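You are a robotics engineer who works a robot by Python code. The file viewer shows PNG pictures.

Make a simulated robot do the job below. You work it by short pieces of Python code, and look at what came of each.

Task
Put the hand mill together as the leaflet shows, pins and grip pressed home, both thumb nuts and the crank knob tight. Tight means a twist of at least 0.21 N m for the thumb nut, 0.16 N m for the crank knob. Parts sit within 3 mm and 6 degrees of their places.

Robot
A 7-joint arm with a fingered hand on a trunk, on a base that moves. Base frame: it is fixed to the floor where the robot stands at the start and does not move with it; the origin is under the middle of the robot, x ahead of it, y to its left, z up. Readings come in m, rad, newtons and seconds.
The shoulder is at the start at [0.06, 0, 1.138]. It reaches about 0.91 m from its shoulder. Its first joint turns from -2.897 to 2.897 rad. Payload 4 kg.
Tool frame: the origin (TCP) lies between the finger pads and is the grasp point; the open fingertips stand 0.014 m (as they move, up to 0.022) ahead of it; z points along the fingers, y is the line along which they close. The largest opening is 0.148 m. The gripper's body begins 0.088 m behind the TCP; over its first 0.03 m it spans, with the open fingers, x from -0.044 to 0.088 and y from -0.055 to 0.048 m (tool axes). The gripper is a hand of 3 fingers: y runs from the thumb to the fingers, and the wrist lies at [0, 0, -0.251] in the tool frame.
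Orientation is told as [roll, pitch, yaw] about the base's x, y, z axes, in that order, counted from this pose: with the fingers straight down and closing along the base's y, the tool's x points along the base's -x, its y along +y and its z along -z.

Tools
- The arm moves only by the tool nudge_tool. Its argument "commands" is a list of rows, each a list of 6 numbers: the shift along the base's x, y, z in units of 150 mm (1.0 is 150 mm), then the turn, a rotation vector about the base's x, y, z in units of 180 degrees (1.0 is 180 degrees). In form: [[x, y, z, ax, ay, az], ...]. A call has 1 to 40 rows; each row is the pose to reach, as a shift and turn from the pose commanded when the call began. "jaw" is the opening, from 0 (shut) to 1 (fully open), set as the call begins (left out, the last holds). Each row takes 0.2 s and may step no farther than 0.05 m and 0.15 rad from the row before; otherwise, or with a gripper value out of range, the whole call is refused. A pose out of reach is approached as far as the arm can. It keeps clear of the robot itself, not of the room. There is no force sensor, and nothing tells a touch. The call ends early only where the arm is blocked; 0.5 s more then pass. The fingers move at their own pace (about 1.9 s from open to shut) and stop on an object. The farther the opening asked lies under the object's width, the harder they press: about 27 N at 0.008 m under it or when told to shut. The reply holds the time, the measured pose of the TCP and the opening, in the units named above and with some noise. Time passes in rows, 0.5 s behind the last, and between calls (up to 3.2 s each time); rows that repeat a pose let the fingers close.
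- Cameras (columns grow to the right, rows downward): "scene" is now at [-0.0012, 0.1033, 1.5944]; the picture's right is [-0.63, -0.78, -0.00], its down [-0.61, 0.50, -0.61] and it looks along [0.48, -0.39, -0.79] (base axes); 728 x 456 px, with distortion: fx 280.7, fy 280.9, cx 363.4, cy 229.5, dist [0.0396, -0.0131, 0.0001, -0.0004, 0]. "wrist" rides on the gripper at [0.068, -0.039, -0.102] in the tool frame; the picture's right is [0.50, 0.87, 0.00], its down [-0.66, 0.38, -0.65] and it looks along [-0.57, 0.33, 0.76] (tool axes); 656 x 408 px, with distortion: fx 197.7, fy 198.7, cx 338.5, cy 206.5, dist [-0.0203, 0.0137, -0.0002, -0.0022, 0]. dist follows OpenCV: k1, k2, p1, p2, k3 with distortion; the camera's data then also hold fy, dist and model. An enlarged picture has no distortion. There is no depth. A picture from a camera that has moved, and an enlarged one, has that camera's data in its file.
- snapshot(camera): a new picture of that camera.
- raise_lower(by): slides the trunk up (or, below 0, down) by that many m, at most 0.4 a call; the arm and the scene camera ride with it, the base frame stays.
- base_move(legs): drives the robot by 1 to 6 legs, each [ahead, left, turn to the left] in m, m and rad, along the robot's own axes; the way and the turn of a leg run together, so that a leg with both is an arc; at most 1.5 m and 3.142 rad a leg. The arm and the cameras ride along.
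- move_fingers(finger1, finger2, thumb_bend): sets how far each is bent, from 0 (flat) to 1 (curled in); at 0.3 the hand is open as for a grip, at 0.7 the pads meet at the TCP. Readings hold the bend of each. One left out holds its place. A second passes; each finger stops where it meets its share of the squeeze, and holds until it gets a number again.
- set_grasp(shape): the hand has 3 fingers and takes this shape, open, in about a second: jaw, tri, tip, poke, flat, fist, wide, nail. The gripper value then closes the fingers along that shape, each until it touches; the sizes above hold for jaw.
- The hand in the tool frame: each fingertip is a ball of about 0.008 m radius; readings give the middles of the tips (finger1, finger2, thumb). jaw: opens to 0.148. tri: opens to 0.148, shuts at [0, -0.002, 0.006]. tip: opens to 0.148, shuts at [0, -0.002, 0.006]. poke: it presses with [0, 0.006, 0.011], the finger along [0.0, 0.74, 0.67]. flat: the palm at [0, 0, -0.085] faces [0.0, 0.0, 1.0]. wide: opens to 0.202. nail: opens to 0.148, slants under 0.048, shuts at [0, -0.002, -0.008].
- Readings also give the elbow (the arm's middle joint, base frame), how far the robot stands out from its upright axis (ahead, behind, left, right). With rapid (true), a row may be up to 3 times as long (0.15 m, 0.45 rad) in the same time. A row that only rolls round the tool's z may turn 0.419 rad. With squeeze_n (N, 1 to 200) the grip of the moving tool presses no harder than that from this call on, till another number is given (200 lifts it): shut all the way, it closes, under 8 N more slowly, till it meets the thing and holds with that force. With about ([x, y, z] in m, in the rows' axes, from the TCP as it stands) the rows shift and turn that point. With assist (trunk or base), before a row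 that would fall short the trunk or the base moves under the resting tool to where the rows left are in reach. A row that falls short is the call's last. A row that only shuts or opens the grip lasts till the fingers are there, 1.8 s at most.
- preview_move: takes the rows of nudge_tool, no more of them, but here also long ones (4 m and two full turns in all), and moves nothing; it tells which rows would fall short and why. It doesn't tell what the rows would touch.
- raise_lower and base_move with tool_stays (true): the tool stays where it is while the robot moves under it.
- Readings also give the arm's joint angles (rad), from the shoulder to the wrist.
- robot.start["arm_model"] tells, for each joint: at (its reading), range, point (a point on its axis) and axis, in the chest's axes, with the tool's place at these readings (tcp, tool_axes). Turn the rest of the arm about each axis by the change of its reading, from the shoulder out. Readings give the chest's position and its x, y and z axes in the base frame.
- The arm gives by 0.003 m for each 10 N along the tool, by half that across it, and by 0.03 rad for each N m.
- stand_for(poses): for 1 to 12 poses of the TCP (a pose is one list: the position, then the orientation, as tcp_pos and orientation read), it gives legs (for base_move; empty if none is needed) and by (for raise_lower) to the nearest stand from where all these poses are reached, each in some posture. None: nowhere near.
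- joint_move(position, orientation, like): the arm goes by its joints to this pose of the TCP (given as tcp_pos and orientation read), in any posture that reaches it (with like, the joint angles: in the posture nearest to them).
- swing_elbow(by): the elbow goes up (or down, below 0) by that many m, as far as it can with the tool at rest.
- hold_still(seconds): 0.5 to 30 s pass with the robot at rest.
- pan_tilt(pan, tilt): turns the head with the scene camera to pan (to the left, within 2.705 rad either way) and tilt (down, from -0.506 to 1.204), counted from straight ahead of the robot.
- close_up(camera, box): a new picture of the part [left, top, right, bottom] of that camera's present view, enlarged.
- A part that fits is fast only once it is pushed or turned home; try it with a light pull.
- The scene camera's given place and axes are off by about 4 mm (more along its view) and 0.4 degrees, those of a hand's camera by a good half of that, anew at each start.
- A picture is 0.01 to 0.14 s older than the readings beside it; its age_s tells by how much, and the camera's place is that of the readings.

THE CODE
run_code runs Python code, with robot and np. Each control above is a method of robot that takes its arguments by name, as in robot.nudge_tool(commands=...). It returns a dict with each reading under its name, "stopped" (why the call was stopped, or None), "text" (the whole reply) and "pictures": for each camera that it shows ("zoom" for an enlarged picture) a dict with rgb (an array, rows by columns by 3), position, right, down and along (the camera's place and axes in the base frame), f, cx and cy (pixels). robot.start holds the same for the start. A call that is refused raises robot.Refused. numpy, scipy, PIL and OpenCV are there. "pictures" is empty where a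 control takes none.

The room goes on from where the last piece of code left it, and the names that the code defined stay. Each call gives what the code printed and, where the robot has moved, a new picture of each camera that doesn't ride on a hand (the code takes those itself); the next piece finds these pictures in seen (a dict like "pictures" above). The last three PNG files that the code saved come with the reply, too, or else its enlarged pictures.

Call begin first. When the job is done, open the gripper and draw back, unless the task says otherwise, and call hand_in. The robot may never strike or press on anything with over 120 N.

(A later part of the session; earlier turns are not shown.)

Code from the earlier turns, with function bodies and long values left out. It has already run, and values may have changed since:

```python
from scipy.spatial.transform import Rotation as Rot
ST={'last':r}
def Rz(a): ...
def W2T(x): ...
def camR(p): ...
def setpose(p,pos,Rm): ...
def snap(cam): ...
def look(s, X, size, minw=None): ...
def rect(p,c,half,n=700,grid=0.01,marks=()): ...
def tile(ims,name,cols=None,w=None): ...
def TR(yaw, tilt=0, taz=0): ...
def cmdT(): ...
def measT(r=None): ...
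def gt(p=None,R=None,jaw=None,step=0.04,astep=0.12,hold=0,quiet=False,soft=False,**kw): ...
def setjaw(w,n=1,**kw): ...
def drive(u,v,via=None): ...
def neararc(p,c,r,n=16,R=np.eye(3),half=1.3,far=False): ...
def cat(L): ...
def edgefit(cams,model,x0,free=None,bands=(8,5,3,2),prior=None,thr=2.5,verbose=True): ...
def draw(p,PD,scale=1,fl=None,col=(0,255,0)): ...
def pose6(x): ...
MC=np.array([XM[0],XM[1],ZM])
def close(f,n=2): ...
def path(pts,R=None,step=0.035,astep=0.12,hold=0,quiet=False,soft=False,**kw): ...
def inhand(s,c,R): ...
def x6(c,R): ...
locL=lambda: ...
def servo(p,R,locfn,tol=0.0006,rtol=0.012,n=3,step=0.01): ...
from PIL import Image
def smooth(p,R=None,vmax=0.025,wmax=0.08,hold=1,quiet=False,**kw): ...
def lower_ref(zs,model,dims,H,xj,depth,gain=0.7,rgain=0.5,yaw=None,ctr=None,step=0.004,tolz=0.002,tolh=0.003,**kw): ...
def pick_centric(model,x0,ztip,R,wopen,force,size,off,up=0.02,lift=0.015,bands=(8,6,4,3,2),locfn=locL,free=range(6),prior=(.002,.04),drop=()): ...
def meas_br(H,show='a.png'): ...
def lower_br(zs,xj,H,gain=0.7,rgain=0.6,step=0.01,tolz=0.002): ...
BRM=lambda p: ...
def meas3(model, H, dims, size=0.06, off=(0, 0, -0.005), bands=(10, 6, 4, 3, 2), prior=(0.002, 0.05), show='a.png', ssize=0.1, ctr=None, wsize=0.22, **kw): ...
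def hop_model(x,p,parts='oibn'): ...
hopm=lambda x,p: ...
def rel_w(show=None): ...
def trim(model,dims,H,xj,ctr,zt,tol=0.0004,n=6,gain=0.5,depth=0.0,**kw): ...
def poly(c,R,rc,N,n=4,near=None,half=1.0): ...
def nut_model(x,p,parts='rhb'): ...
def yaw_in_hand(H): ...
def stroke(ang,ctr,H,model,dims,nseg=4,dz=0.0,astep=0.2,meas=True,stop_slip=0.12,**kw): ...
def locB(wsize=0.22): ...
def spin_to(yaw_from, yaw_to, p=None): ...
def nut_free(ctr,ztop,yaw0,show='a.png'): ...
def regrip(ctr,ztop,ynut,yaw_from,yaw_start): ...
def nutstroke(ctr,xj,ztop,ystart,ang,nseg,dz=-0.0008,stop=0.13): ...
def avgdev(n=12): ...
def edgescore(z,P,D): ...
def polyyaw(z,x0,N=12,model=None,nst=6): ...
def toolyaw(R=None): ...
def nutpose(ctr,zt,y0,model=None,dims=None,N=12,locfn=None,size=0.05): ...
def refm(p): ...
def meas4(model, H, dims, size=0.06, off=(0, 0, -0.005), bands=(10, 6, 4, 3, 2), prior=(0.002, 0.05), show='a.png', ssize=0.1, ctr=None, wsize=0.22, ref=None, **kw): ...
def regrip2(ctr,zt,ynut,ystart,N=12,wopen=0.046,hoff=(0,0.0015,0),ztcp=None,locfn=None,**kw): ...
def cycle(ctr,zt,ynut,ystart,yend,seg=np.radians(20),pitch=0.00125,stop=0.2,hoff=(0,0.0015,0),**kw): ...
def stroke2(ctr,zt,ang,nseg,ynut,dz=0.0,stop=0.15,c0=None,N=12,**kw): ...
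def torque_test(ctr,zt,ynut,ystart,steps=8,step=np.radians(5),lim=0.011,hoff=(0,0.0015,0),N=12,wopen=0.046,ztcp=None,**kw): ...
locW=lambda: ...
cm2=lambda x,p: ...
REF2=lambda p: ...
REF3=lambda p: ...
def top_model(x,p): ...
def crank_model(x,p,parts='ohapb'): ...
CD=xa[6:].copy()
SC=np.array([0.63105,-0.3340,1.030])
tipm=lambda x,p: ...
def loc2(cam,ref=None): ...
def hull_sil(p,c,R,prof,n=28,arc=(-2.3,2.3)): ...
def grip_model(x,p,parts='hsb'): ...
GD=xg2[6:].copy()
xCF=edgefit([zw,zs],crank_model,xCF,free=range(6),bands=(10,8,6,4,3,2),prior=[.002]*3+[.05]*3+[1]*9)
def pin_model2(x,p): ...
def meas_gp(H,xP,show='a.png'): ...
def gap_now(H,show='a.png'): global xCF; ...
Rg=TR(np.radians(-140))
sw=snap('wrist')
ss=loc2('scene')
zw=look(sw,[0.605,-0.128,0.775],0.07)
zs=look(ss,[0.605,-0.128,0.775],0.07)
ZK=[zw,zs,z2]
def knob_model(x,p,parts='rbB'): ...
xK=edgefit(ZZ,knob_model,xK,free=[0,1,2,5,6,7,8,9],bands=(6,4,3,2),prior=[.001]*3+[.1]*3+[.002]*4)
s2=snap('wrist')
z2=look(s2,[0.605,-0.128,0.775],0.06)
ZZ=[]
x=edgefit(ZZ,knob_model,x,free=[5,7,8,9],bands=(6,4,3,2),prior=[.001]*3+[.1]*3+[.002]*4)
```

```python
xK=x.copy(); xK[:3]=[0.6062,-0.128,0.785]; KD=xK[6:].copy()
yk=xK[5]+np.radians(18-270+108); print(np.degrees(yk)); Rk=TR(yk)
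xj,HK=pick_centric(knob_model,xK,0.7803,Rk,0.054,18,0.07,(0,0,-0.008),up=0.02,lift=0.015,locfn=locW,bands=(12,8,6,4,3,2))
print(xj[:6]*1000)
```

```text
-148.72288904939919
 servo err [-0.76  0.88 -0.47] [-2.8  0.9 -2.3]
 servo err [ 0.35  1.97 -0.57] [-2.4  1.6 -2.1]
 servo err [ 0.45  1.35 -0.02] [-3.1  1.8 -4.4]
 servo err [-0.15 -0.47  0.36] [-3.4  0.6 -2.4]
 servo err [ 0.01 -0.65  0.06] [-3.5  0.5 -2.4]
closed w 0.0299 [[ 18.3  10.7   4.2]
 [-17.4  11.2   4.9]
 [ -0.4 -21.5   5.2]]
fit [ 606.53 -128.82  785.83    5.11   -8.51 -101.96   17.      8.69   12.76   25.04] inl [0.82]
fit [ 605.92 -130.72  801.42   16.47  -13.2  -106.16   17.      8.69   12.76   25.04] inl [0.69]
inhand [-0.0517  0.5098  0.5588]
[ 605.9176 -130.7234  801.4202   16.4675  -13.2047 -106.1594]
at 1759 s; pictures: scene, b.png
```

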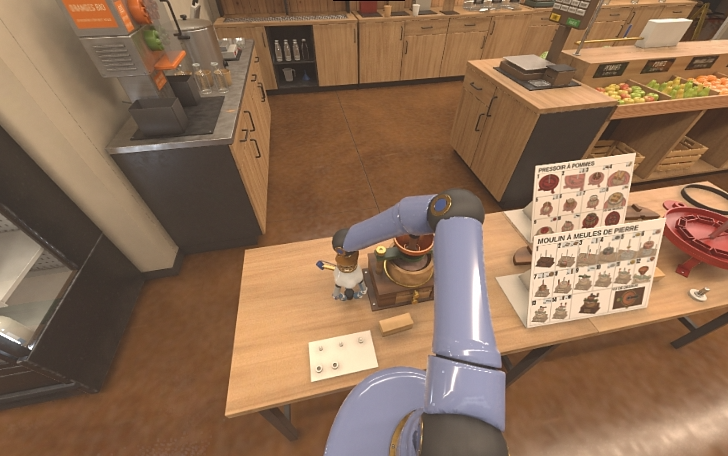

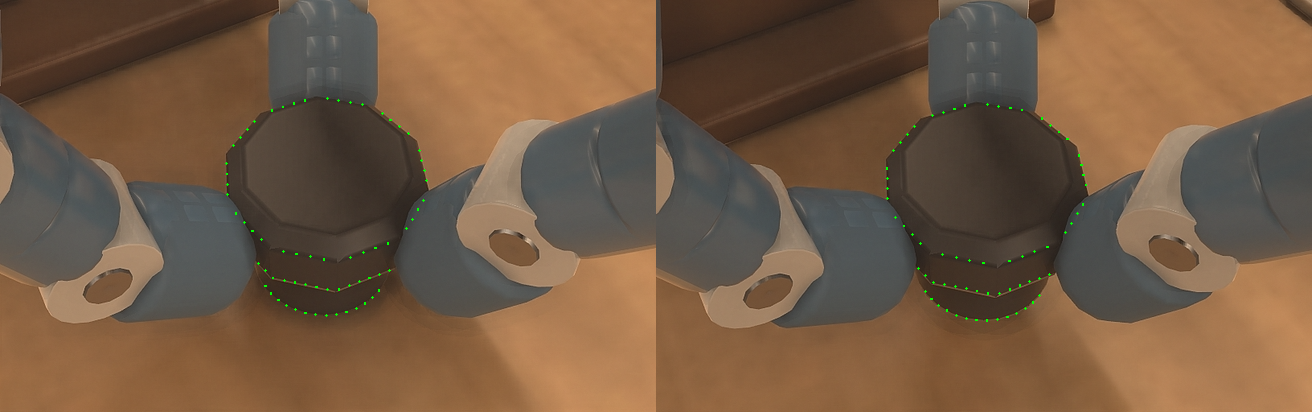

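```python
pc,Rc=cmdT(); smooth([pc[0],pc[1]+0.015,0.95],Rc,vmax=0.025)
smooth([0.60,-0.14,1.11],Rc,vmax=0.03)
smooth([0.60,-0.22,1.12],TR(np.radians(-45)),vmax=0.03,wmax=0.14)
smooth([MC[0],MC[1],1.11],TR(np.radians(60)),vmax=0.03,wmax=0.14); print(W2T(ST['last']['elbow']))
KK=dict(size=0.08,off=(0,0,-0.015),bands=(10,6,4,3,2),ssize=0.1,wsize=0.3,ref=REF3)
xj,HK,sw,ss=meas4(knob_model,HK,KD,**KK)
zw=look(sw,[SC[0],SC[1],1.04],0.05); zs=look(ss,[SC[0],SC[1],1.04],0.05)
xt=edgefit([zw,zs],tipm,[MC[0],MC[1],1.0463,0.003],bands=(8,6,4,3,2),prior=[.002,.002,.002,.001])
tile([draw(zw,tipm(xt,zw)),draw(zs,tipm(xt,zs))],'b.png')
```

```text
t=1761.5 pT=[ 607.3234 -114.4221 950.3  ] d=[ 1.1121 -0.7703 0.3  ] dR=[-3.084 -0.6992 -2.3944] yaw=-148.9 w=0.0299 q=[0.51, 0.916, 1.045, 1.747, -0.915, 1.051, 1.899]
t=1763.7 pT=[ 599.7032 -142.1202 1110.6  ] d=[-0.2968 -2.1202 0.6  ] dR=[-2.0477 -2.4097 -2.3974] yaw=-148.9 w=0.0298 q=[0.688, 0.691, 1.269, 1.613, -0.674, 1.347, 1.7]
t=1768.3 pT=[ 600.4564 -220.4827 1120.2  ] d=[ 0.4564 -0.4827 0.2  ] dR=[-2.8238 -2.8331 3.2982] yaw=-44.8 w=0.0299 q=[0.927, 0.976, 1.628, 1.62, -0.977, 1.592, -0.072]
t=1772.9 pT=[ 631.2783 -335.9644 1109.8  ] d=[ 0.8059 -2.141 -0.2  ] dR=[-0.4997 -0.8662 0.7024] yaw=60.0 w=0.0299 q=[1.014, 1.124, 1.656, 1.426, -1.138, 1.71, -2.157]
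[ 0.3301 -0.4458  1.2992]
joint [   -1.3    -1.3  1109.2   -11.      7.2 -2747.7] inhand [0.4 0.3 0.3]
fit [ 630.09 -333.44 1046.95    2.97] inl [1.0, 1.0]
at 1773 s; pictures: scene, a.png, b.png
```

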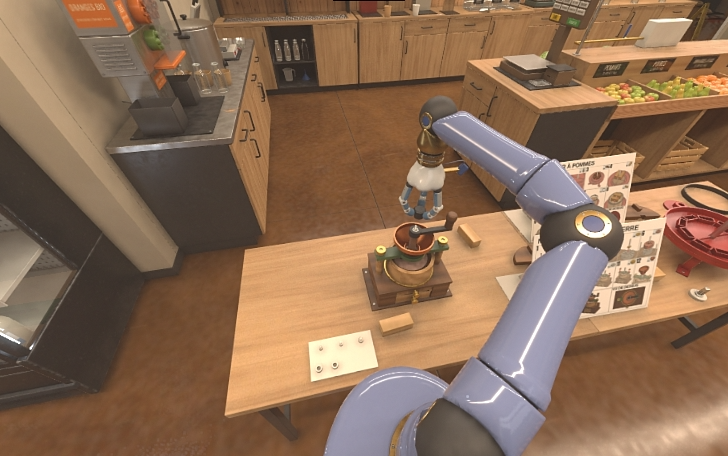

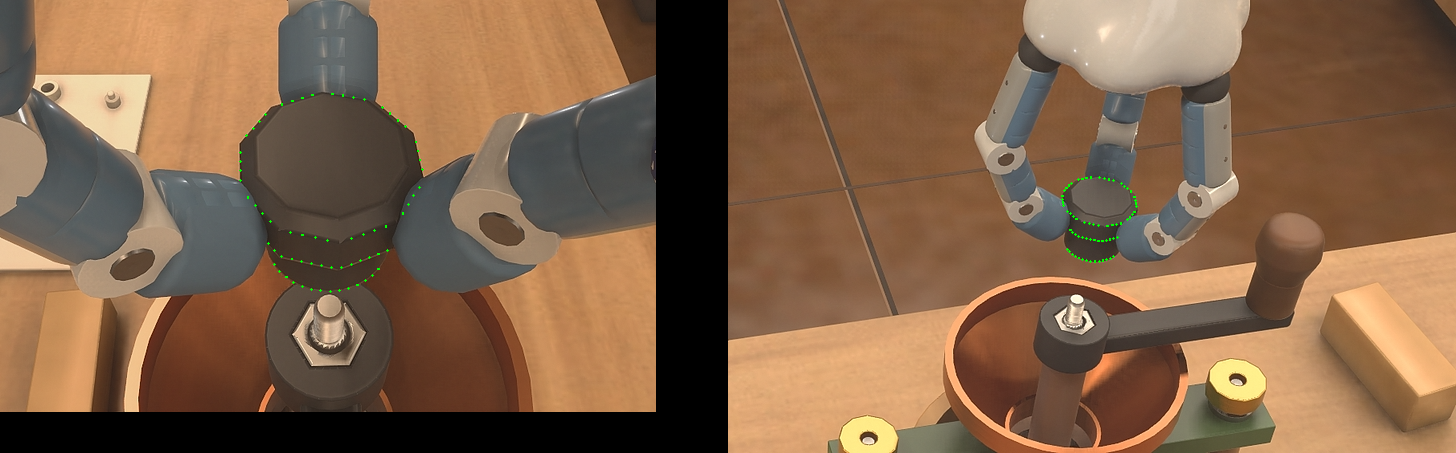

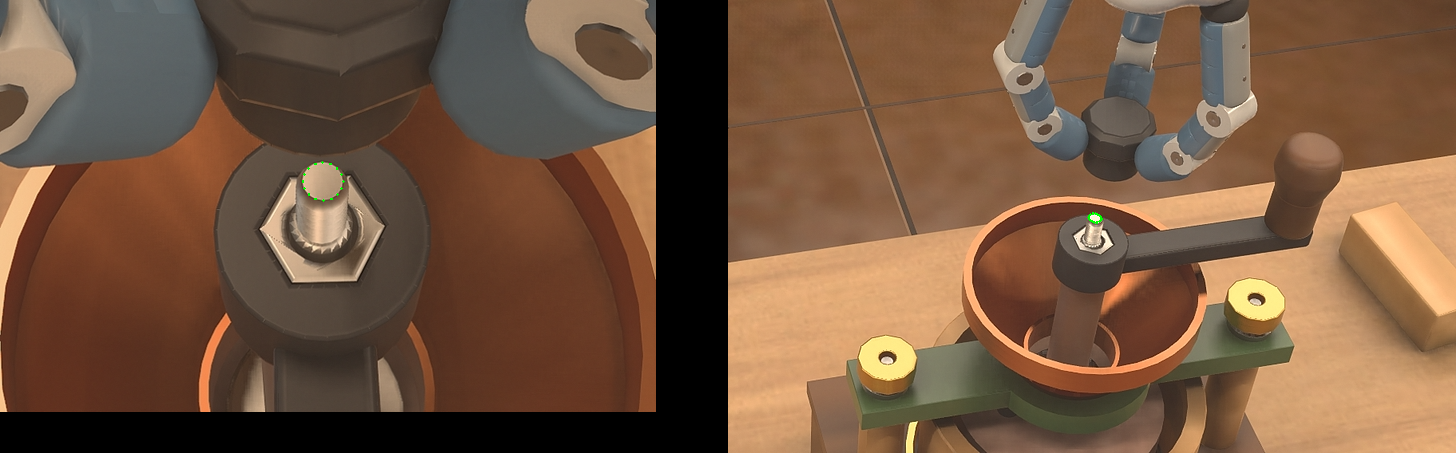

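```python
TP=np.array([0.63015,-0.3335,1.0469])
xj,HK=lower_ref([1.092,1.081,1.076],knob_model,KD,HK,xj,0.025,ctr=TP,gain=0.7,rgain=0.4,step=0.005,tolz=0.003,**KK)
xj,HK=trim(knob_model,KD,HK,xj,TP,1.075,depth=0.025,gain=0.4,tol=0.0005,n=8,**KK)
xj,HK=lower_ref(list(np.arange(1.073,1.056,-0.002)),knob_model,KD,HK,xj,0.025,ctr=TP,gain=0.3,rgain=0.1,step=0.003,tolz=0.0016,**KK)
```

```text
joint [   -0.5     0.6  1093.2   -20.    -11.2 -2758.2] inhand [ 0.6  0.3 -0.2]
   want 1092.0 d [ 0.4 -1.7  1.5] mouth off [ 0.1 -0.2]
joint [    0.2     0.7  1079.9   -16.     -9.3 -2757.1] inhand [ 0.5  0.3 -0. ]
   want 1081.0 d [-1.1 -1.6 -0.6] mouth off [ 0.8 -0. ]
joint [   -0.7     0.9  1076.5   -14.7    -2.1 -2743. ] inhand [ 0.7  0.1 -0.4]
   want 1076.0 d [-0.2  0.1 -0.7] mouth off [-0.3  0.2]
joint [   -0.4     0.9  1075.2    -9.3     2.4 -2738.2] inhand [ 0.6  0.2 -0.2]
trimmed [-0.14  0.31] z 1.0751841596309157
joint [   -0.4     0.9  1073.8    -9.6    -2.1 -2744.5] inhand [ 0.7  0.3 -0.2]
   want 1073.0 d [ 0.4 -0.6  0.6] mouth off [-0.   0.3]
joint [   -0.2     0.8  1070.3   -15.1     0.6 -2739.7] inhand [ 0.6  0.2 -0.2]
   want 1071.0 d [ 1.5  0.  -0.4] mouth off [0.1 0.1]
joint [   -0.7     0.9  1068.2    -9.5    -5.2 -2742.1] inhand [0.5 0.3 0.2]
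   want 1069.0 d [-0.1  0.3 -0.3] mouth off [-0.3  0.3]
joint [   -1.2     0.7  1066.9   -17.5   -12.3 -2758.6] inhand [ 0.4  0.4 -0. ]
   want 1067.0 d [-0.9 -0.9 -1.3] mouth off [-0.5 -0.1]
joint [   -0.9     0.5  1064.4    -6.9   -11.5 -2759.8] inhand [0.5 0.4 0. ]
   want 1065.0 d [-0.1 -1.2 -1.1] mouth off [-0.3 -0. ]
joint [   -0.4     0.7  1062.9   -25.     -3.  -2742.8] inhand [ 0.3  0.2 -0. ]
   want 1063.0 d [ 0.  -0.2 -1.4] mouth off [ 0.  -0.3]
joint [   -0.4     0.6  1062.8   -27.     -3.7 -2746.5] inhand [ 0.4  0.3 -0.2]
   want 1061.0 d [ 0.  -0.2  0.3] mouth off [-0.  -0.4]
STOP
at 1781 s; pictures: scene, a.png
```

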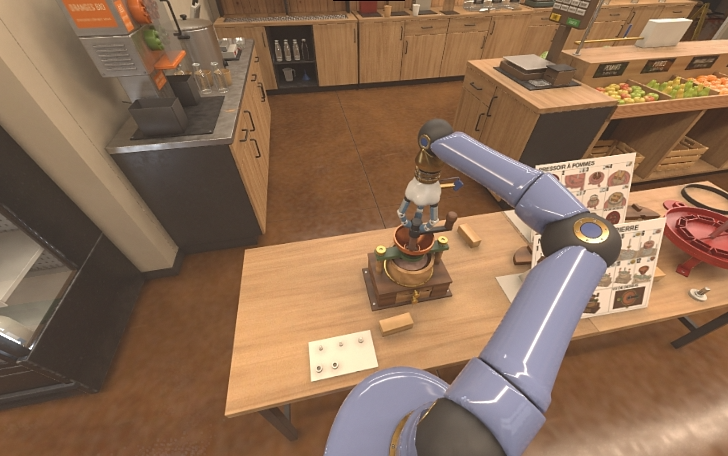

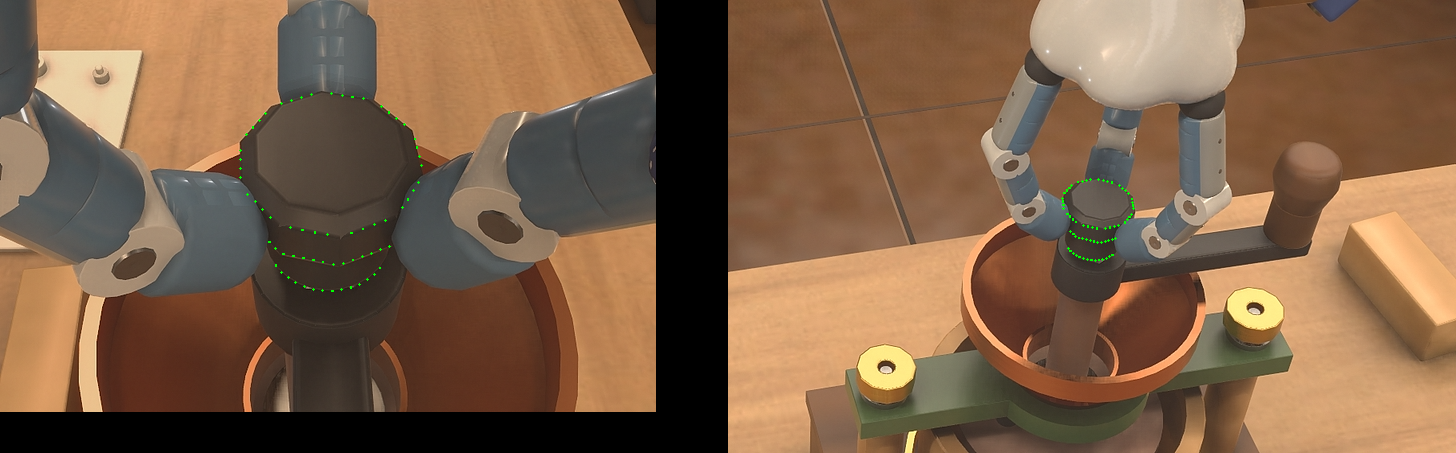

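```python
pc,Rc=cmdT(); gt(pc+[0,0,-0.0012],Rc,hold=1)
xj,HK,sw,ss=meas4(knob_model,HK,KD,**KK); yK0=xj[5]
pc,Rc=cmdT(); c0=pc+Rc@HK[0]
xj,HK=stroke(np.radians(-250),c0,HK,knob_model,KD,nseg=10,dz=-0.0009,stop_slip=0.2,**KK)
print(np.degrees(toolyaw()))
```

```text
t=1781.6 pT=[ 631.5332 -333.6011 1062.5  ] d=[ 0.2402 -0.2508 1.3112] dR=[-4.3822 -1.3788 -1.0977] yaw=59.9 w=0.0298 q=[1.028, 1.182, 1.6, 1.489, -1.161, 1.625, -2.14]
joint [   -0.2     0.6  1062.8   -26.     -0.3 -2741.3] inhand [ 0.4  0.4 -0.4]
turn -25 d [-0.8 -1.2  0.9] dRz 0.2 q7 -1.714 w 0.0301 joint [   0.1    0.7 1062.6  -25.7   16.3 3099.7] inhand [-0.3  0.6 -0.2]
    slip 0.004
turn -50 d [-0.7 -1.   0.9] dRz 2.5 q7 -1.295 w 0.0302 joint [  -0.3    0.6 1062.7  -16.6   17.6 2672.9] inhand [ 0.3  0.7 -0.6]
    slip -0.0
turn -75 d [-0.7 -0.9  0.8] dRz 0.9 q7 -0.873 w 0.0305 joint [  -0.2    0.5 1062.7   -9.8   24.3 2238. ] inhand [ 0.2  0.7 -0.8]
    slip -0.005
turn -100 d [-0.7 -1.1  0.9] dRz 0.2 q7 -0.461 w 0.0305 joint [   0.     0.5 1062.4   -0.7   25.6 1803. ] inhand [ 0.4  0.9 -0.5]
    slip -0.006
turn -125 d [-0.6 -0.8  0.9] dRz 4.6 q7 -0.059 w 0.0305 joint [   0.     0.1 1062.3   18.7   22.4 1361.5] inhand [ 0.2  0.8 -0.4]
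    slip 0.001
turn -150 d [-0.3  0.2  2.3] dRz -2.1 q7 0.351 w 0.0306 joint [   0.1   -0.  1061.7   20.6   16.4  929.9] inhand [ 0.5  1.1 -0.3]
    slip -0.01
turn -175 d [-0.3  0.3  2.2] dRz -1.7 q7 0.75 w 0.0306 joint [  -0.1   -0.2 1062.1   26.1    3.3  489.8] inhand [ 0.6  0.9 -0.4]
    slip -0.004
turn -200 d [-0.2  0.3  2.2] dRz 4.6 q7 1.15 w 0.0306 joint [  -0.3   -0.1 1062.4   27.4   -6.    65.8] inhand [ 0.6  0.9 -0.8]
    slip -0.012
turn -225 d [-0.2  0.1  2.2] dRz 0.8 q7 1.529 w 0.0306 joint [  -0.4    0.1 1061.6   16.8  -12.9 -374.6] inhand [ 0.8  0.5 -0.5]
    slip -0.013
turn -250 d [-0.3 -0.1  2.1] dRz -1.0 q7 1.915 w 0.0307 joint [  -0.6    0.1 1061.9    9.8  -22.8 -814.2] inhand [ 0.8  0.3 -0.9]
    slip -0.011
170.00958713499307
at 1793 s; pictures: scene, a.png
```

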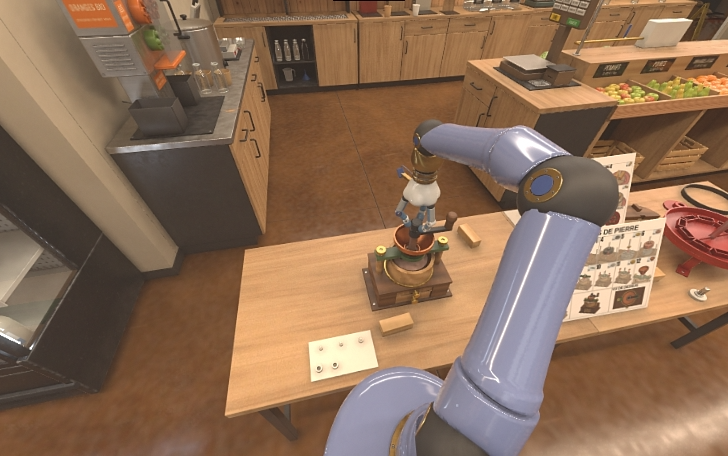

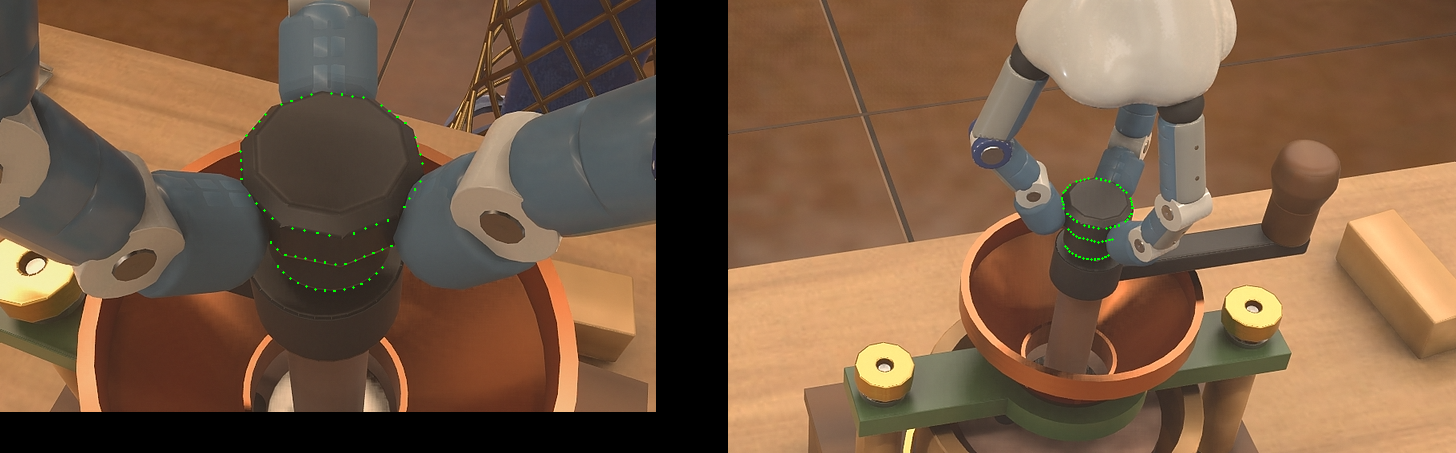

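```python
pc,Rc=cmdT(); gt(pc+[0,0,0.0045],Rc,step=0.002,hold=1); xj,HK,sw,ss=meas4(knob_model,HK,KD,**KK)
gt(pc+[0,0,0.002],Rc,step=0.002,hold=1,quiet=True)
locK=lambda:loc2('wrist')
xGF=np.r_[0.6322,-0.4412,1.073,0.04,0,0,GD]
def crank_check(show=None):
    global xGF,xCF
    ss=loc2('scene'); zs=look(ss,[MC[0],MC[1]-0.06,1.04],0.1)
    def m(x,p):
        c,R=pose6(x); g=c+R@np.array([CD[6],0,-0.0085+GD[6]])
        return cat([crank_model(x,p,'ab'),grip_model(np.r_[x6(g,R),GD],p)])
    xc=edgefit([zs],m,xCF,free=[3,5],bands=(14,10,6,4,3,2),prior=[.0007]*3+[.01,.05,.1]+[1]*9,verbose=False)
    print('   crank yaw',round(np.degrees(xc[5]),1),'tilt',round(xc[3]*1000)); xCF=xc
    if show: tile([draw(zs,m(xc,zs))],show)
    return xc
xCF[:3]=[0.6300,-0.3348,1.0318]; crank_check('b.png')
ST['yawnow']=toolyaw()-2*np.pi; yK=xj[5]; yK00=yK+np.radians(250); zt=1.0618; ST['dlim']=0.008
KW=dict(model=knob_model,dims=KD,N=10,locfn=locK,size=0.06,wopen=0.054)
for k in range(2):
    yK,x=cycle(TP,zt,yK,np.radians(85),np.radians(-205),seg=np.radians(24),stop=0.3,hoff=(0,0.001,0),ztcp=zt+0.0012,**KW); zt-=0.00095
    print('TOTAL',np.degrees(yK-yK00),ST['why']); crank_check()
    if ST['why']: break
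```

```text
t=1794.0 pT=[ 630.3783 -333.2058 1063.  ] d=[-0.0846 -0.0908 -1.7888] dR=[ 5.9257 -3.1785 0.9812] yaw=170.1 w=0.0306 q=[0.819, 0.705, 0.902, 1.492, -0.581, 1.246, 1.911]
joint [  -0.6    0.  1062.    13.6  -27.4 -818.1] inhand [ 0.7  0.3 -0.3]
   crank yaw -88.4 tilt 37
 servo err [-0.65 -0.06 -1.29] [ 4.9 -1.1  0.4]
 servo err [-0.4  -0.19 -0.66] [ 4.4 -1.   0.1]
 servo err [-0.28 -0.14  0.23] [ 3.6 -1.1 -0.5]
free part [ 630.1 -333.7 1062.1] dyaw -0.3
closed w 0.0297 [[ 18.9  10.1   4.9]
 [-18.7  10.5   5. ]
 [ -0.5 -20.    5.4]]
  hand   -22.2   -44.4   -66.5   -88.7  -110.9  -133.1  -155.2  -177.4  -199.6  -221.8  -243.9  -266.1
  lag      3.3     2.6     1.8     1.6     1.7     1.5     1.2     2.3     3.0     3.4     2.4     2.2
  dRz      1.1    -2.8    -0.8    -2.7    -2.6    -0.6    -4.5     0.6     3.6     4.7     0.6    -0.4
  dxy      2.1     1.0     1.0     1.4     1.5     1.6     2.0     1.7     1.2     1.5     3.0     2.9
  dz       0.0     0.0    -0.1     0.6     0.6    -0.6    -0.5    -0.7     0.7     0.7     0.3     0.3
  z     1062.4  1062.1  1062.1  1062.0  1061.9  1061.7  1062.0  1061.6  1061.6  1061.4  1061.4  1060.2
  q7      -1.8    -1.4    -1.0    -0.7    -0.3     0.1     0.4     0.8     1.1     1.4     1.8     2.1
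TOTAL -513.2092320319447 None
   crank yaw -88.4 tilt 34
 servo err [-0.53  0.36  1.32] [ 1.  -0.1 -1.7]
 servo err [ 0.61 -0.21  0.19] [ 1.8  0.2 -3.3]
 servo err [ 0.59 -0.22  0.13] [ 1.8 -0.3 -3.5]
free part [ 630.1 -333.8 1061.2] dyaw -0.2
closed w 0.0297 [[ 18.8  10.8   5. ]
 [-19.7  11.9   5. ]
 [  0.3 -19.9   4.5]]
  hand   -23.2   -46.3   -69.5   -92.7  -115.9  -139.0  -162.2  -185.4  -208.6  -231.7  -254.9
  lag     -0.4     0.2    -1.1    -0.6    -1.3    -1.3    -1.5    -1.5    -2.2    -2.5    -2.5
  dRz      0.1     1.6    -5.9     2.6    -2.0     3.5    -4.0    -0.6    -0.1     1.2     1.6
  dxy      1.2     2.0     0.1     0.7     0.7     1.1     1.2     0.9     1.7     0.4     0.5
  dz      -1.4    -0.5    -1.4     0.1    -0.5    -2.0    -2.0    -0.5    -0.5    -0.3    -0.3
  z     1061.3  1061.1  1061.1  1060.8  1060.9  1060.7  1060.8  1060.4  1060.3  1060.3  1060.2
  q7      -1.6    -1.2    -0.8    -0.4    -0.0     0.3     0.7     1.1     1.4     1.8     2.2
TOTAL -771.338950141428 None
   crank yaw -88.5 tilt 33
at 1838 s; pictures: scene, b.png, a.png
```

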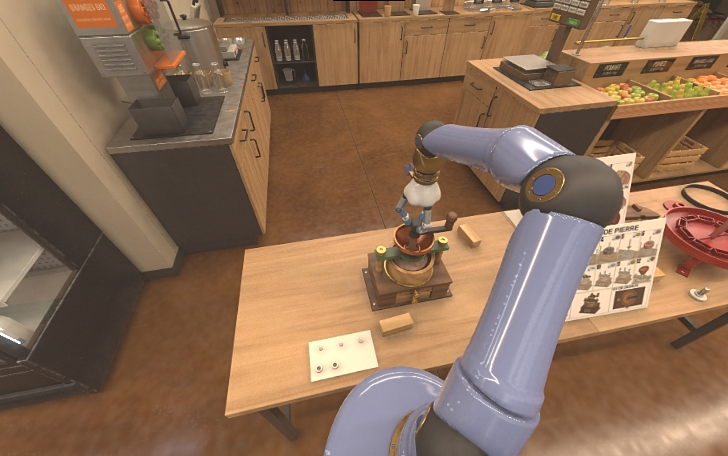

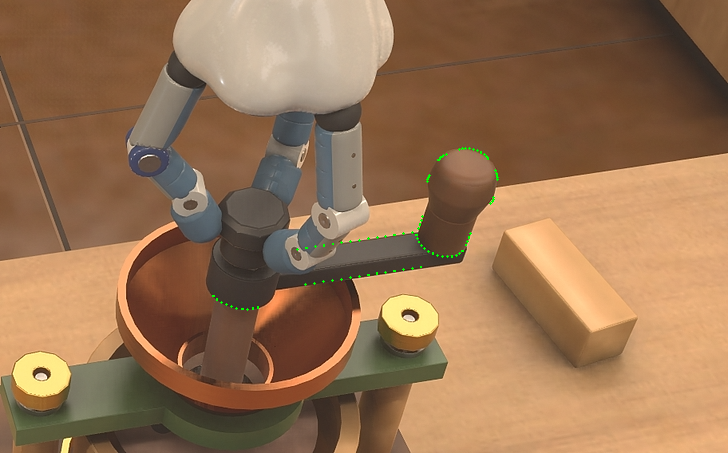

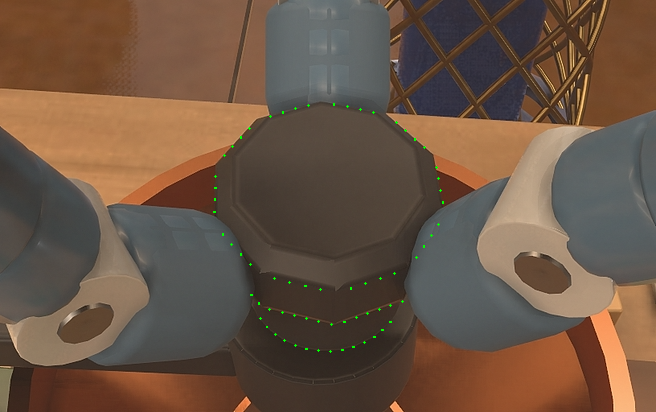

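```python
zt=1.0602
for k in range(2):
    yK,x=cycle(TP,zt,yK,np.radians(90),np.radians(-205),seg=np.radians(24),stop=0.3,hoff=(0,0.001,0),ztcp=zt+0.0012,**KW); zt-=0.00092
    print('TOTAL',np.degrees(yK-yK00),ST['why']); xc=crank_check()
    if ST['why'] or abs(np.degrees(xc[5])+88.5)>1.5: break
```

```text
servo err [-1.31  0.92 -0.62] [ 1.6  0.5 -1.9]
 servo err [0.38 0.62 0.1 ] [ 3.1  2.4 -2.3]
 servo err [ 0.37 -0.28 -0.47] [ 0.6  2.5 -1.8]
free part [ 630.2 -333.7 1060.4] dyaw 0.0
closed w 0.0268 [[ 18.6  11.1   5.8]
 [-19.8  10.9   4.9]
 [  0.2 -18.6   6.4]]
  hand   -23.7   -47.5   -71.2   -94.9  -118.7  -142.4  -166.1  -189.9  -213.6  -237.3  -261.1  -284.8
  lag      3.3     3.3     3.1     2.5     3.6     4.1     4.0     3.8     3.6     4.0     3.3     3.9
  dRz     -2.4     0.8    -1.0    -3.8     4.4     3.6     1.8     2.0     2.2     3.4     3.4    -0.4
  dxy      1.5     1.9     0.9     1.7     1.2     0.9     0.6     2.1     1.5     1.3     1.4     1.4
  dz      -0.1    -0.1    -0.1    -1.6    -2.3    -0.7    -0.2    -0.4    -0.1    -1.2    -0.5    -0.6
  z     1060.3  1060.1  1060.2  1060.1  1060.0  1059.9  1059.6  1059.8  1059.6  1059.7  1059.5  1059.2
  q7      -2.1    -1.7    -1.3    -0.9    -0.5    -0.1     0.3     0.7     1.0     1.4     1.8     2.2
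TOTAL -1052.2745752283863 None
   crank yaw -88.5 tilt 33
 servo err [-1.22 -0.88 -0.58] [ 2.9  2.3 -2.2]
 servo err [ 0.14 -0.31  0.24] [ 2.9  2.2 -1.1]
free part [ 630.1 -333.8 1059.5] dyaw -35.8
closed w 0.0271 [[ 18.7  11.5   4.9]
 [-18.4  10.9   5.8]
 [ -0.1 -20.4   5.7]]
  hand   -22.5   -44.9   -67.4   -89.8  -112.3  -134.7  -157.2  -179.6  -202.1  -224.5  -247.0  -269.4  -291.9
  lag     -0.1    -0.5    -0.4    -0.2    -0.4    -0.7    -0.6    -0.0    -1.6    -0.8    -0.5    -1.8    -2.1
  dRz      1.9     0.7     1.5    -3.6     1.2     0.0     2.8    -1.3    -2.5     1.3     0.2    -1.2    -2.4
  dxy      0.9     1.0     1.0     1.1     1.2     1.0     0.6     0.7     1.7     2.0     1.7     1.8     2.1
  dz      -0.0    -0.3    -0.6    -0.6    -0.6    -0.6    -0.7    -0.5    -0.5    -0.3    -0.6     0.0     0.8
  z     1059.3  1059.3  1058.9  1058.9  1059.0  1058.8  1058.8  1058.6  1058.7  1058.5  1058.5  1058.3  1058.3
  q7      -2.2    -1.8    -1.4    -1.1    -0.7    -0.3     0.0     0.4     0.8     1.1     1.5     1.8     2.2
TOTAL -1346.2395449802607 None
   crank yaw -88.4 tilt 34
at 1884 s; pictures: scene, a.png
```

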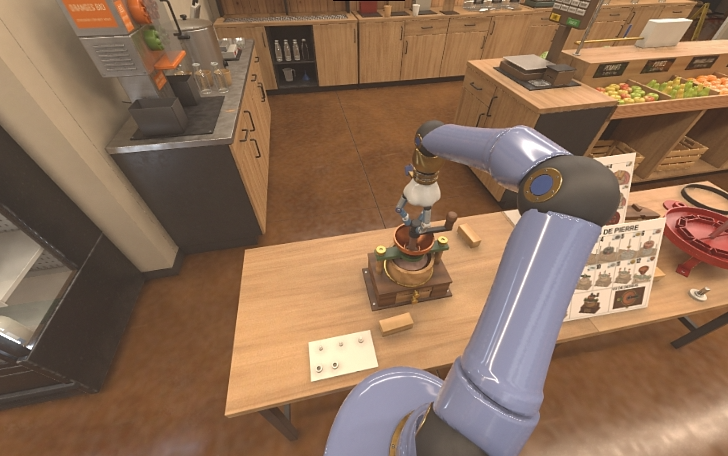

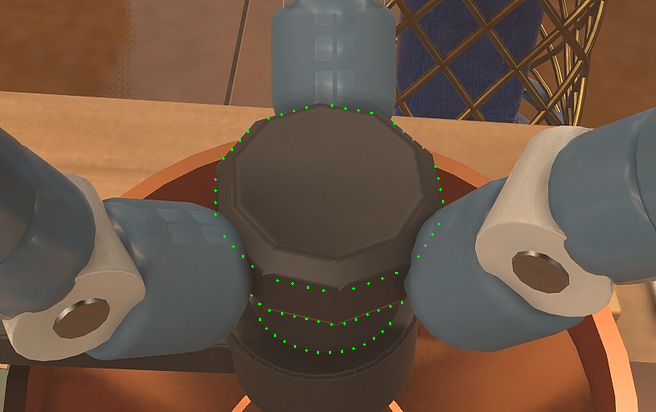

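```python
def stroke2(ctr,zt,ang,nseg,ynut,dz=0.0,stop=0.15,c0=None,N=12,**kw):
    p0,R0_=cmdT(); c0=p0*[1,1,0] if c0 is None else np.r_[c0[:2],0]; w=2*np.pi/N; y00=ynut; x=None; rows=[]; ST['why']=None
    for k in range(1,nseg+1):
        a0,a1=ang*(k-1)/nseg,ang*k/nseg; n=int(np.ceil(abs(a1-a0)/0.145))
        pts=[(c0+Rz(a)@(p0-c0)+[0,0,dz*a/ang],Rz(a)@R0_) for a in np.linspace(a0,a1,n+1)[1:]]
        r=path(pts,astep=0.149,hold=1,quiet=True); ST['yawnow']+=a1-a0
        pm,Rm=measT(); dev=Rot.from_matrix(Rm@cmdT()[1].T).as_rotvec()
        mid=ynut+(a1-a0)*0.65
        x,sw,zw,sc=nutpose(ctr,zt,mid,N=N,**kw); yn=mid+((x[5]-mid+w/2)%w-w/2)
        sl=(yn-y00)-a1; d=(pm-cmdT()[0])*1000
        hv,hs=ST['hook']() if ST.get('hook') else (0,False)
        rows.append((np.degrees(a1),np.degrees(sl),dev[2]*1000,np.hypot(*d[:2]),d[2],x[2]*1000,r['joint angles'][6],hv))
        ynut=yn
        if sl>stop: ST['why']='slip'; break
        if dev[2]>ST.get('dlim',0.009): ST['why']='twist'; break
        if hs: ST['why']='hook'; break
    for nm,col in zip(['hand','lag','dRz','dxy','dz','z','q7','hook'],np.array(rows).T): print(f'  {nm:4s}',' '.join(f'{v:6.1f}' for v in col))
    tile([draw(zw,(kw.get('model') or nut_model)(x,zw))],'a.png')
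    return ynut,x
import io,contextlib
def hook():
    with contextlib.redirect_stdout(io.StringIO()): xc=crank_check()
    y=np.degrees(xc[5]); return y,abs(y+88.5)>2.0
ST['hook']=hook; ST['dlim']=0.0095; zt=1.0583
for k in range(2):
    yK,x=cycle(TP,zt,yK,np.radians(90),np.radians(-205),seg=np.radians(15),stop=0.35,hoff=(0,0.001,0),ztcp=zt+0.0012,**KW); zt-=0.00092
    print('TOTAL',np.degrees(yK-yK00),ST['why']); xc=crank_check('b.png')
    if ST['why']: break
```

```text
servo err [ 1.37  1.5  -1.51] [ 1.4 -1.  -0.1]
 servo err [-0.19  0.2   0.71] [ 3.2 -1.1  0.2]
 servo err [-0.44  0.23 -0.12] [ 3.6 -0.6  0.3]
free part [ 630.  -333.9 1058.4] dyaw 0.1
closed w 0.0301 [[ 18.7  11.4   5.4]
 [-18.2  10.8   5.1]
 [  0.6 -20.9   5.5]]
  hand  -14.3  -28.6  -42.9  -57.2  -71.5  -85.8 -100.1 -114.4
  lag     2.9    2.2    2.5    2.6    3.7    8.6   12.5   20.2
  dRz    -1.4    3.1    0.6   -2.9    6.6    9.1    7.5   12.0
  dxy     1.4    1.7    2.1    2.1    1.5    1.9    2.0    2.2
  dz     -0.5   -0.3   -0.1   -0.1   -0.1   -0.1   -0.2    0.0
  z    1058.4 1058.2 1057.4 1057.9 1057.4 1058.1 1058.3 1058.2
  q7     -2.2   -2.0   -1.7   -1.5   -1.3   -1.0   -0.8   -0.6
  hook  -88.5  -88.5  -88.5  -88.5  -88.4  -88.4  -88.5  -88.5
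TOTAL -1440.2436320781314 slip
   crank yaw -88.5 tilt 34
at 1900 s; pictures: scene, a.png, b.png
```

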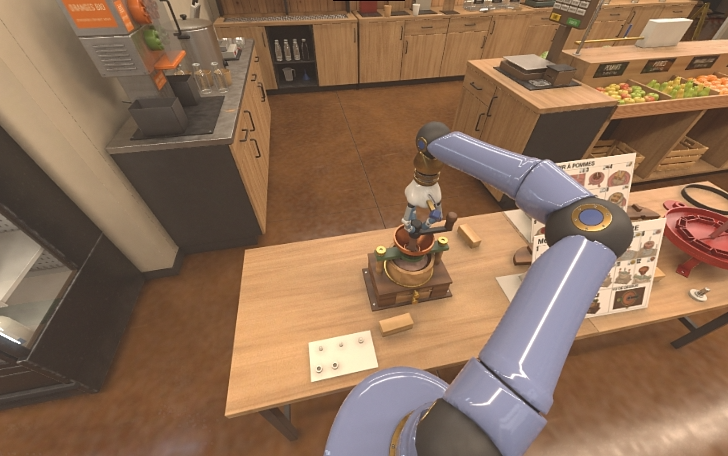

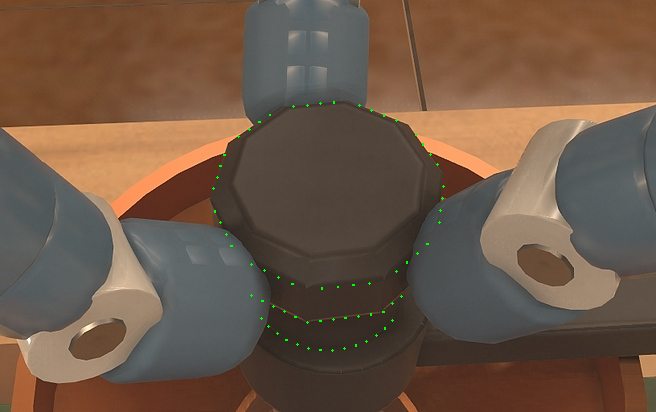

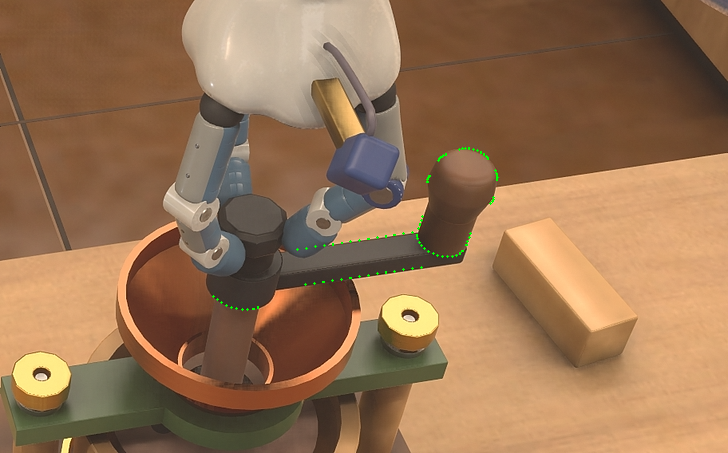

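```python
a=avgdev(1); setjaw(0.054,n=4); b=avgdev(1); print('spring back',(a-b).round(1),'torque',round((a-b)[2]/30,2))
ST['hook']=None
kw={k:v for k,v in KW.items() if k not in('wopen','N')}
yK,x=torque_test(TP,1.058,yK,np.radians(0),steps=8,lim=0.011,hoff=(0,0.001,0),N=10,wopen=0.054,ztcp=1.0592,**kw)
xc=crank_check('b.png')
```

```text
avg dR [-0.9  4.1 17. ] sd [0. 0. 0.] q7 -0.576 dp [ 1.  -1.7  0. ] tips [[20.1, 9.0, 6.2], [-16.3, 14.9, 5.0], [0.1, -19.8, 4.1]]
avg dR [-2.5  1.7  0. ] sd [0. 0. 0.] q7 -0.56 dp [ 0.9 -0.5  2.4] tips [[29.9, 18.5, 5.5], [-30.3, 17.5, 5.3], [0.9, -34.7, 6.2]]
spring back [ 1.6  2.5 17. ] torque 0.57
 servo err [-0.3  -1.71  0.13] [-0.4 -1.4  3.3]
 servo err [1.33 0.6  0.93] [-1.3 -1.4  1.3]
 servo err [ 0.33 -0.09 -0.09] [-1.1 -1.1 -0.2]
avg dR [-1.9  0.5 -0.2] sd [0. 0. 0.] q7 -0.897 dp [-0.2 -1.9 -1.6] tips [[29.9, 18.5, 5.5], [-30.3, 17.5, 5.3], [0.9, -34.7, 6.2]]
closed w 0.0312 [[ 19.1  11.    5.4]
 [-19.8  11.    4.7]
 [  0.3 -18.4   5.6]]
avg dR [-1.7  1.4 -0.2] sd [0. 0. 0.] q7 -0.895 dp [-0.7 -1.2 -0.6] tips [[19.1, 11.0, 5.4], [-19.8, 11.0, 4.7], [0.3, -18.4, 5.6]]
  hand   -5.0  -10.0
  lag     4.7   10.0
  dRz    -0.9   13.4
  dxy     1.0    1.3
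  dz     -0.5   -0.6
  z    1058.1 1058.3
  q7     -0.8   -0.7
  hook    0.0    0.0
avg dR [ 1.3  0.5 15.4] sd [0. 0. 0.] q7 -0.744 dp [-0.1 -1.2 -0.6] tips [[20.7, 7.9, 4.7], [-17.7, 13.2, 3.0], [-0.3, -19.1, 4.4]]
avg dR [1.7 1.5 4.4] sd [0. 0. 0.] q7 -0.73 dp [ 0.  -1.4 -0.5] tips [[30.1, 17.0, 6.5], [-29.9, 18.1, 5.4], [0.5, -34.7, 5.6]]
spring back [-0.4 -0.9 11. ] torque 0.37 part turned 0.0 twist
   crank yaw -88.5 tilt 34
at 1917 s; pictures: scene, a.png, b.png
```

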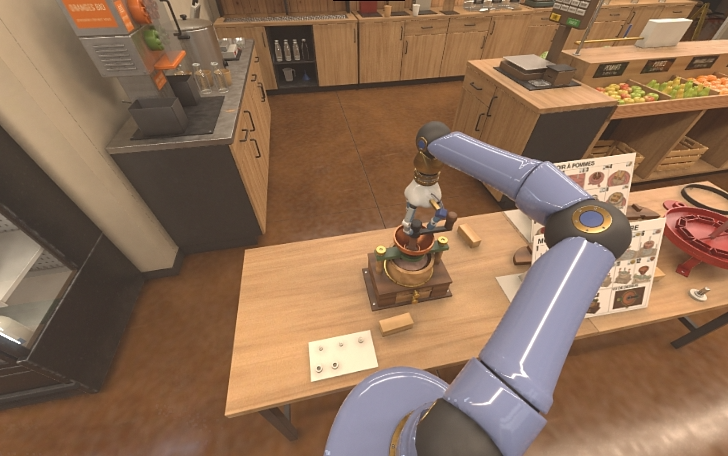

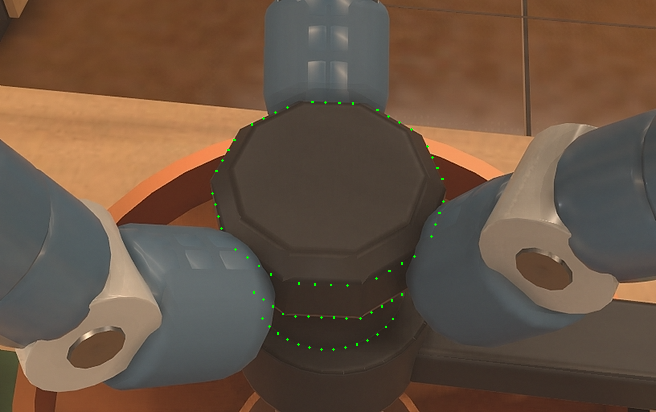

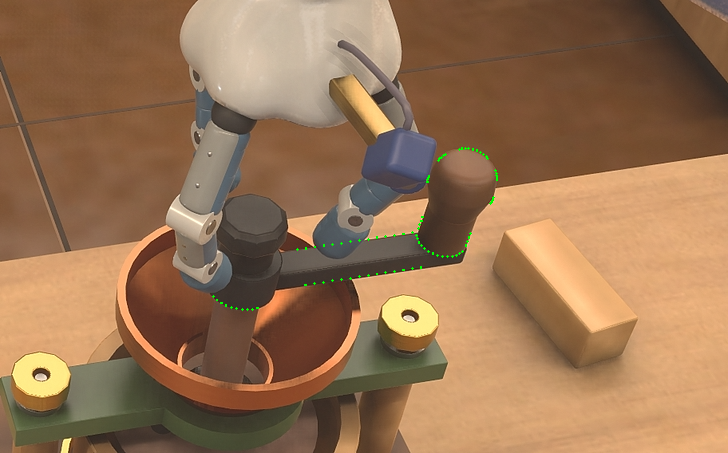

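```python
pc,Rc=cmdT(); smooth(pc+[0,0,0.055],Rc,vmax=0.012)
c,R=pose6(xCF); gtop=c+R@np.array([CD[6],0,-0.0085+GD[6]]); print(gtop)
Rg=TR(np.radians(-140))
smooth([gtop[0],gtop[1],1.115],Rg,vmax=0.02,wmax=0.14); print(W2T(ST['last']['elbow']))
sw,ss=loc2('wrist'),loc2('scene'); zw=look(sw,gtop-[0,0,0.025],0.08); zs=look(ss,gtop-[0,0,0.025],0.1)
xg=edgefit([zw,zs],grip_model,np.r_[x6(gtop,R),GD],free=range(5),bands=(10,6,4,3,2),prior=[.002]*3+[.02]*3+[1]*7)
tile([draw(z,grip_model(xg,z)) for z in(zw,zs)],'a.png')
```

```text
t=1918.5 pT=[ 630.796 -335.375 1114.9 ] d=[ 0.711 -0.8693 0.7869] dR=[2.882 4.2064 0.3686] yaw=-23.1 w=0.0543 q=[1.012, 1.002, 1.515, 1.415, -0.998, 1.611, -0.771]
[ 0.6315 -0.4402  1.073 ]
t=1923.6 pT=[ 631.4161 -441.7732 1115.9  ] d=[-0.1184 -1.5551 0.9  ] dR=[5.4786 5.9148 2.3569] yaw=-139.9 w=0.0543 q=[1.014, 0.862, 1.141, 1.204, -0.759, 1.513, 0.869]
[ 0.3085 -0.4161  1.3584]
fit [  633.4   -440.69  1073.31    39.74     2.22 -1543.85     9.08    14.29     7.05    15.82    17.29    11.98    53.2 ] inl [1.0, 0.78]
at 1924 s; pictures: scene, a.png
```

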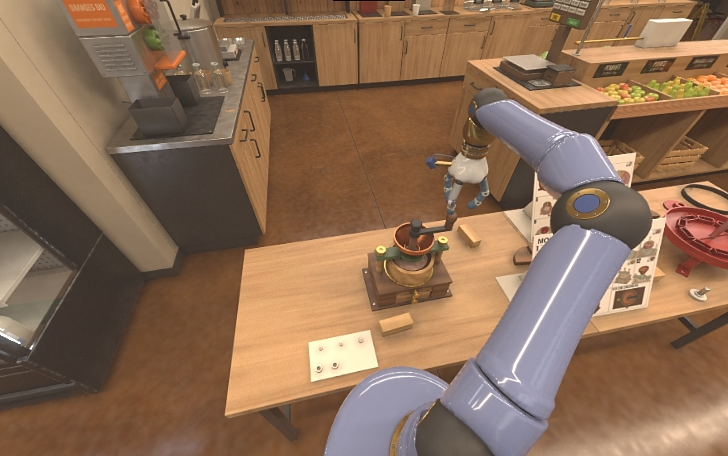

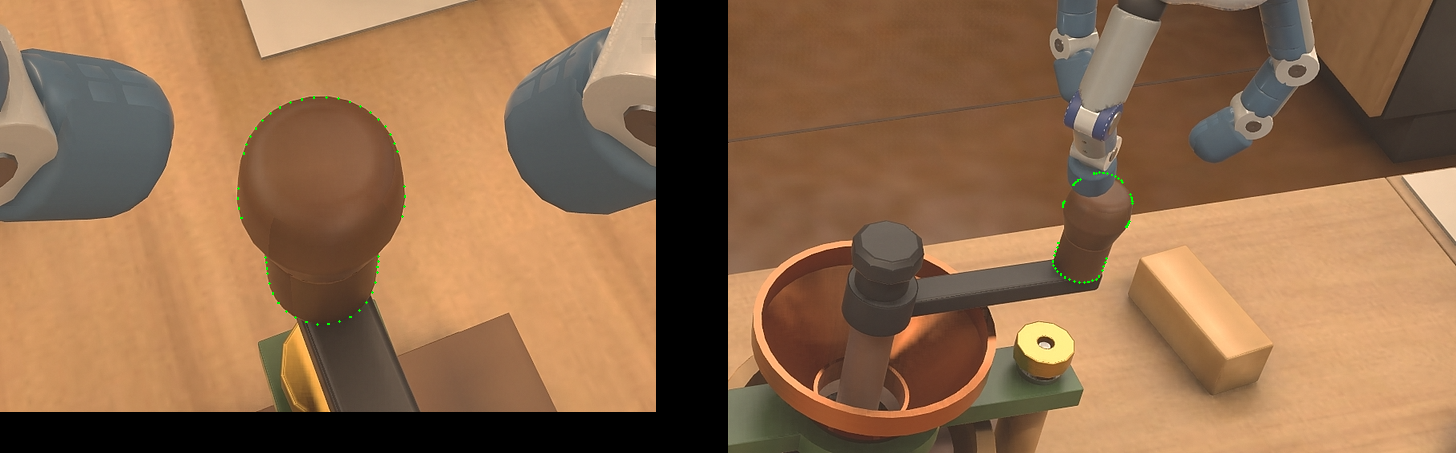

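```python
Rg=TR(np.radians(-172)); c,R=pose6(xg); eq=c-R[:,2]*0.0165; p=eq+[0,0,0.006]
smooth(p+[0,0,0.03],Rg,vmax=0.01,wmax=0.12); servo(p+[0,0,0.03],Rg,locK,n=2)
gt(p,Rg,step=0.007,hold=1,quiet=True); servo(p,Rg,locK,n=3)
close(18,n=3); sw=locK(); HG=inhand(sw,*pose6(xg))
xj,HG,gap0,dz0=gap_now(HG); p_test=cmdT()[0].copy()
for k in range(8):
    pc,Rc=cmdT(); gt(pc+[0,0.0006,0.0015],Rc,hold=1,quiet=True)
    xj,HG,gap,dz=gap_now(HG)
    if dz<dz0-2.0 or gap>gap0+2: break
```

```text
t=1925.5 pT=[ 633.6537 -441.2317 1092.  ] d=[ 0.294 -1.2008 -0.8183] dR=[ 4.1008 -0.4281 2.683 ] yaw=-171.8 w=0.0543 q=[0.986, 0.833, 1.023, 1.255, -0.688, 1.414, 1.405]
 servo err [-1.53 -0.67 -0.82] [2.2 1.5 1.5]
 servo err [-0.83  0.46 -0.15] [3.1 1.5 2.5]
 servo err [ 0.6  -0.85  0.72] [3.6 3.1 3.5]
 servo err [ 0.17 -0.56  0.33] [3.  2.5 2.2]
 servo err [ 0.4  -0.12 -0.21] [2.9 2.2 2.4]
closed w 0.0272 [[ 18.8   9.6   5.5]
 [-18.6  10.1   5.9]
 [  0.5 -22.1   6.2]]
joint [    2.9  -105.5  1073.7    26.4     4.5 -1543.9] inhand [  0.1  -0.7 -11.7]
   crank [  -0.4   -0.2 1032.4] tilt 38 yaw -88.6 | mouth-base [ 0.1 -0.4  1.7] | d [ 0.7  0.1 -1.2]
joint [    3.1  -104.5  1075.     20.6    -0.1 -1545.1] inhand [  0.2  -0.9 -12.4]
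   crank [  -0.2    0.4 1033. ] tilt 38 yaw -88.5 | mouth-base [ 0.3 -0.2  2.4] | d [ 1.3 -0.5 -1.6]
joint [    2.8  -103.1  1076.5     3.4    -2.5 -1543.1] inhand [ -0.   -1.  -12.1]
   crank [  -0.2    1.  1032.7] tilt 21 yaw -88.6 | mouth-base [ 0.2 -0.2  2.4] | d [ 1.1  0.7 -0.4]
joint [    3.2  -102.5  1078.1    -8.7    -2.6 -1544.5] inhand [  0.1  -1.1 -12.1]
   crank [  -0.1    1.2 1032.8] tilt 7 yaw -88.4 | mouth-base [ 0.3 -0.2  2.4] | d [ 0.9 -1.1 -0.8]
joint [    3.3  -101.7  1079.7   -22.9    -5.5 -1543.2] inhand [  0.   -0.9 -12.3]
   crank [  -0.     1.2 1032.9] tilt -9 yaw -88.3 | mouth-base [ 0.3 -0.1  2.3] | d [ 1.5  1.  -1.6]
joint [    3.8  -101.5  1080.2   -26.5    -6.4 -1543.3] inhand [  0.   -0.8 -12.1]
   crank [  -0.1    1.2 1033. ] tilt -11 yaw -88.0 | mouth-base [ 0.3 -0.1  2.4] | d [ 0.7  1.3 -2.5]
joint [    4.5  -101.   1081.3   -36.2    -5.9 -1542.9] inhand [  0.2  -1.  -12.3]
   crank [  -0.1    1.3 1033.2] tilt -22 yaw -87.6 | mouth-base [ 0.3 -0.1  2.3] | d [ 1.4  1.  -3.1]
joint [    3.8  -101.3  1085.6   -19.1   -11.6 -1545. ] inhand [  0.2  -0.4 -12.9]
   crank [  -0.2    1.2 1033.1] tilt -3 yaw -87.8 | mouth-base [0.3 0.4 8.6] | d [ 1.6 -0.2  0.4]
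joint [    4.   -100.4  1086.5   -36.4    -8.  -1545.9] inhand [  0.3  -0.6 -12.5]
   crank [  -0.     1.2 1033. ] tilt -13 yaw -87.9 | mouth-base [0.3 0.5 8.7] | d [ 2.7  1.1 -0.1]
at 1936 s; pictures: scene, a.png
```

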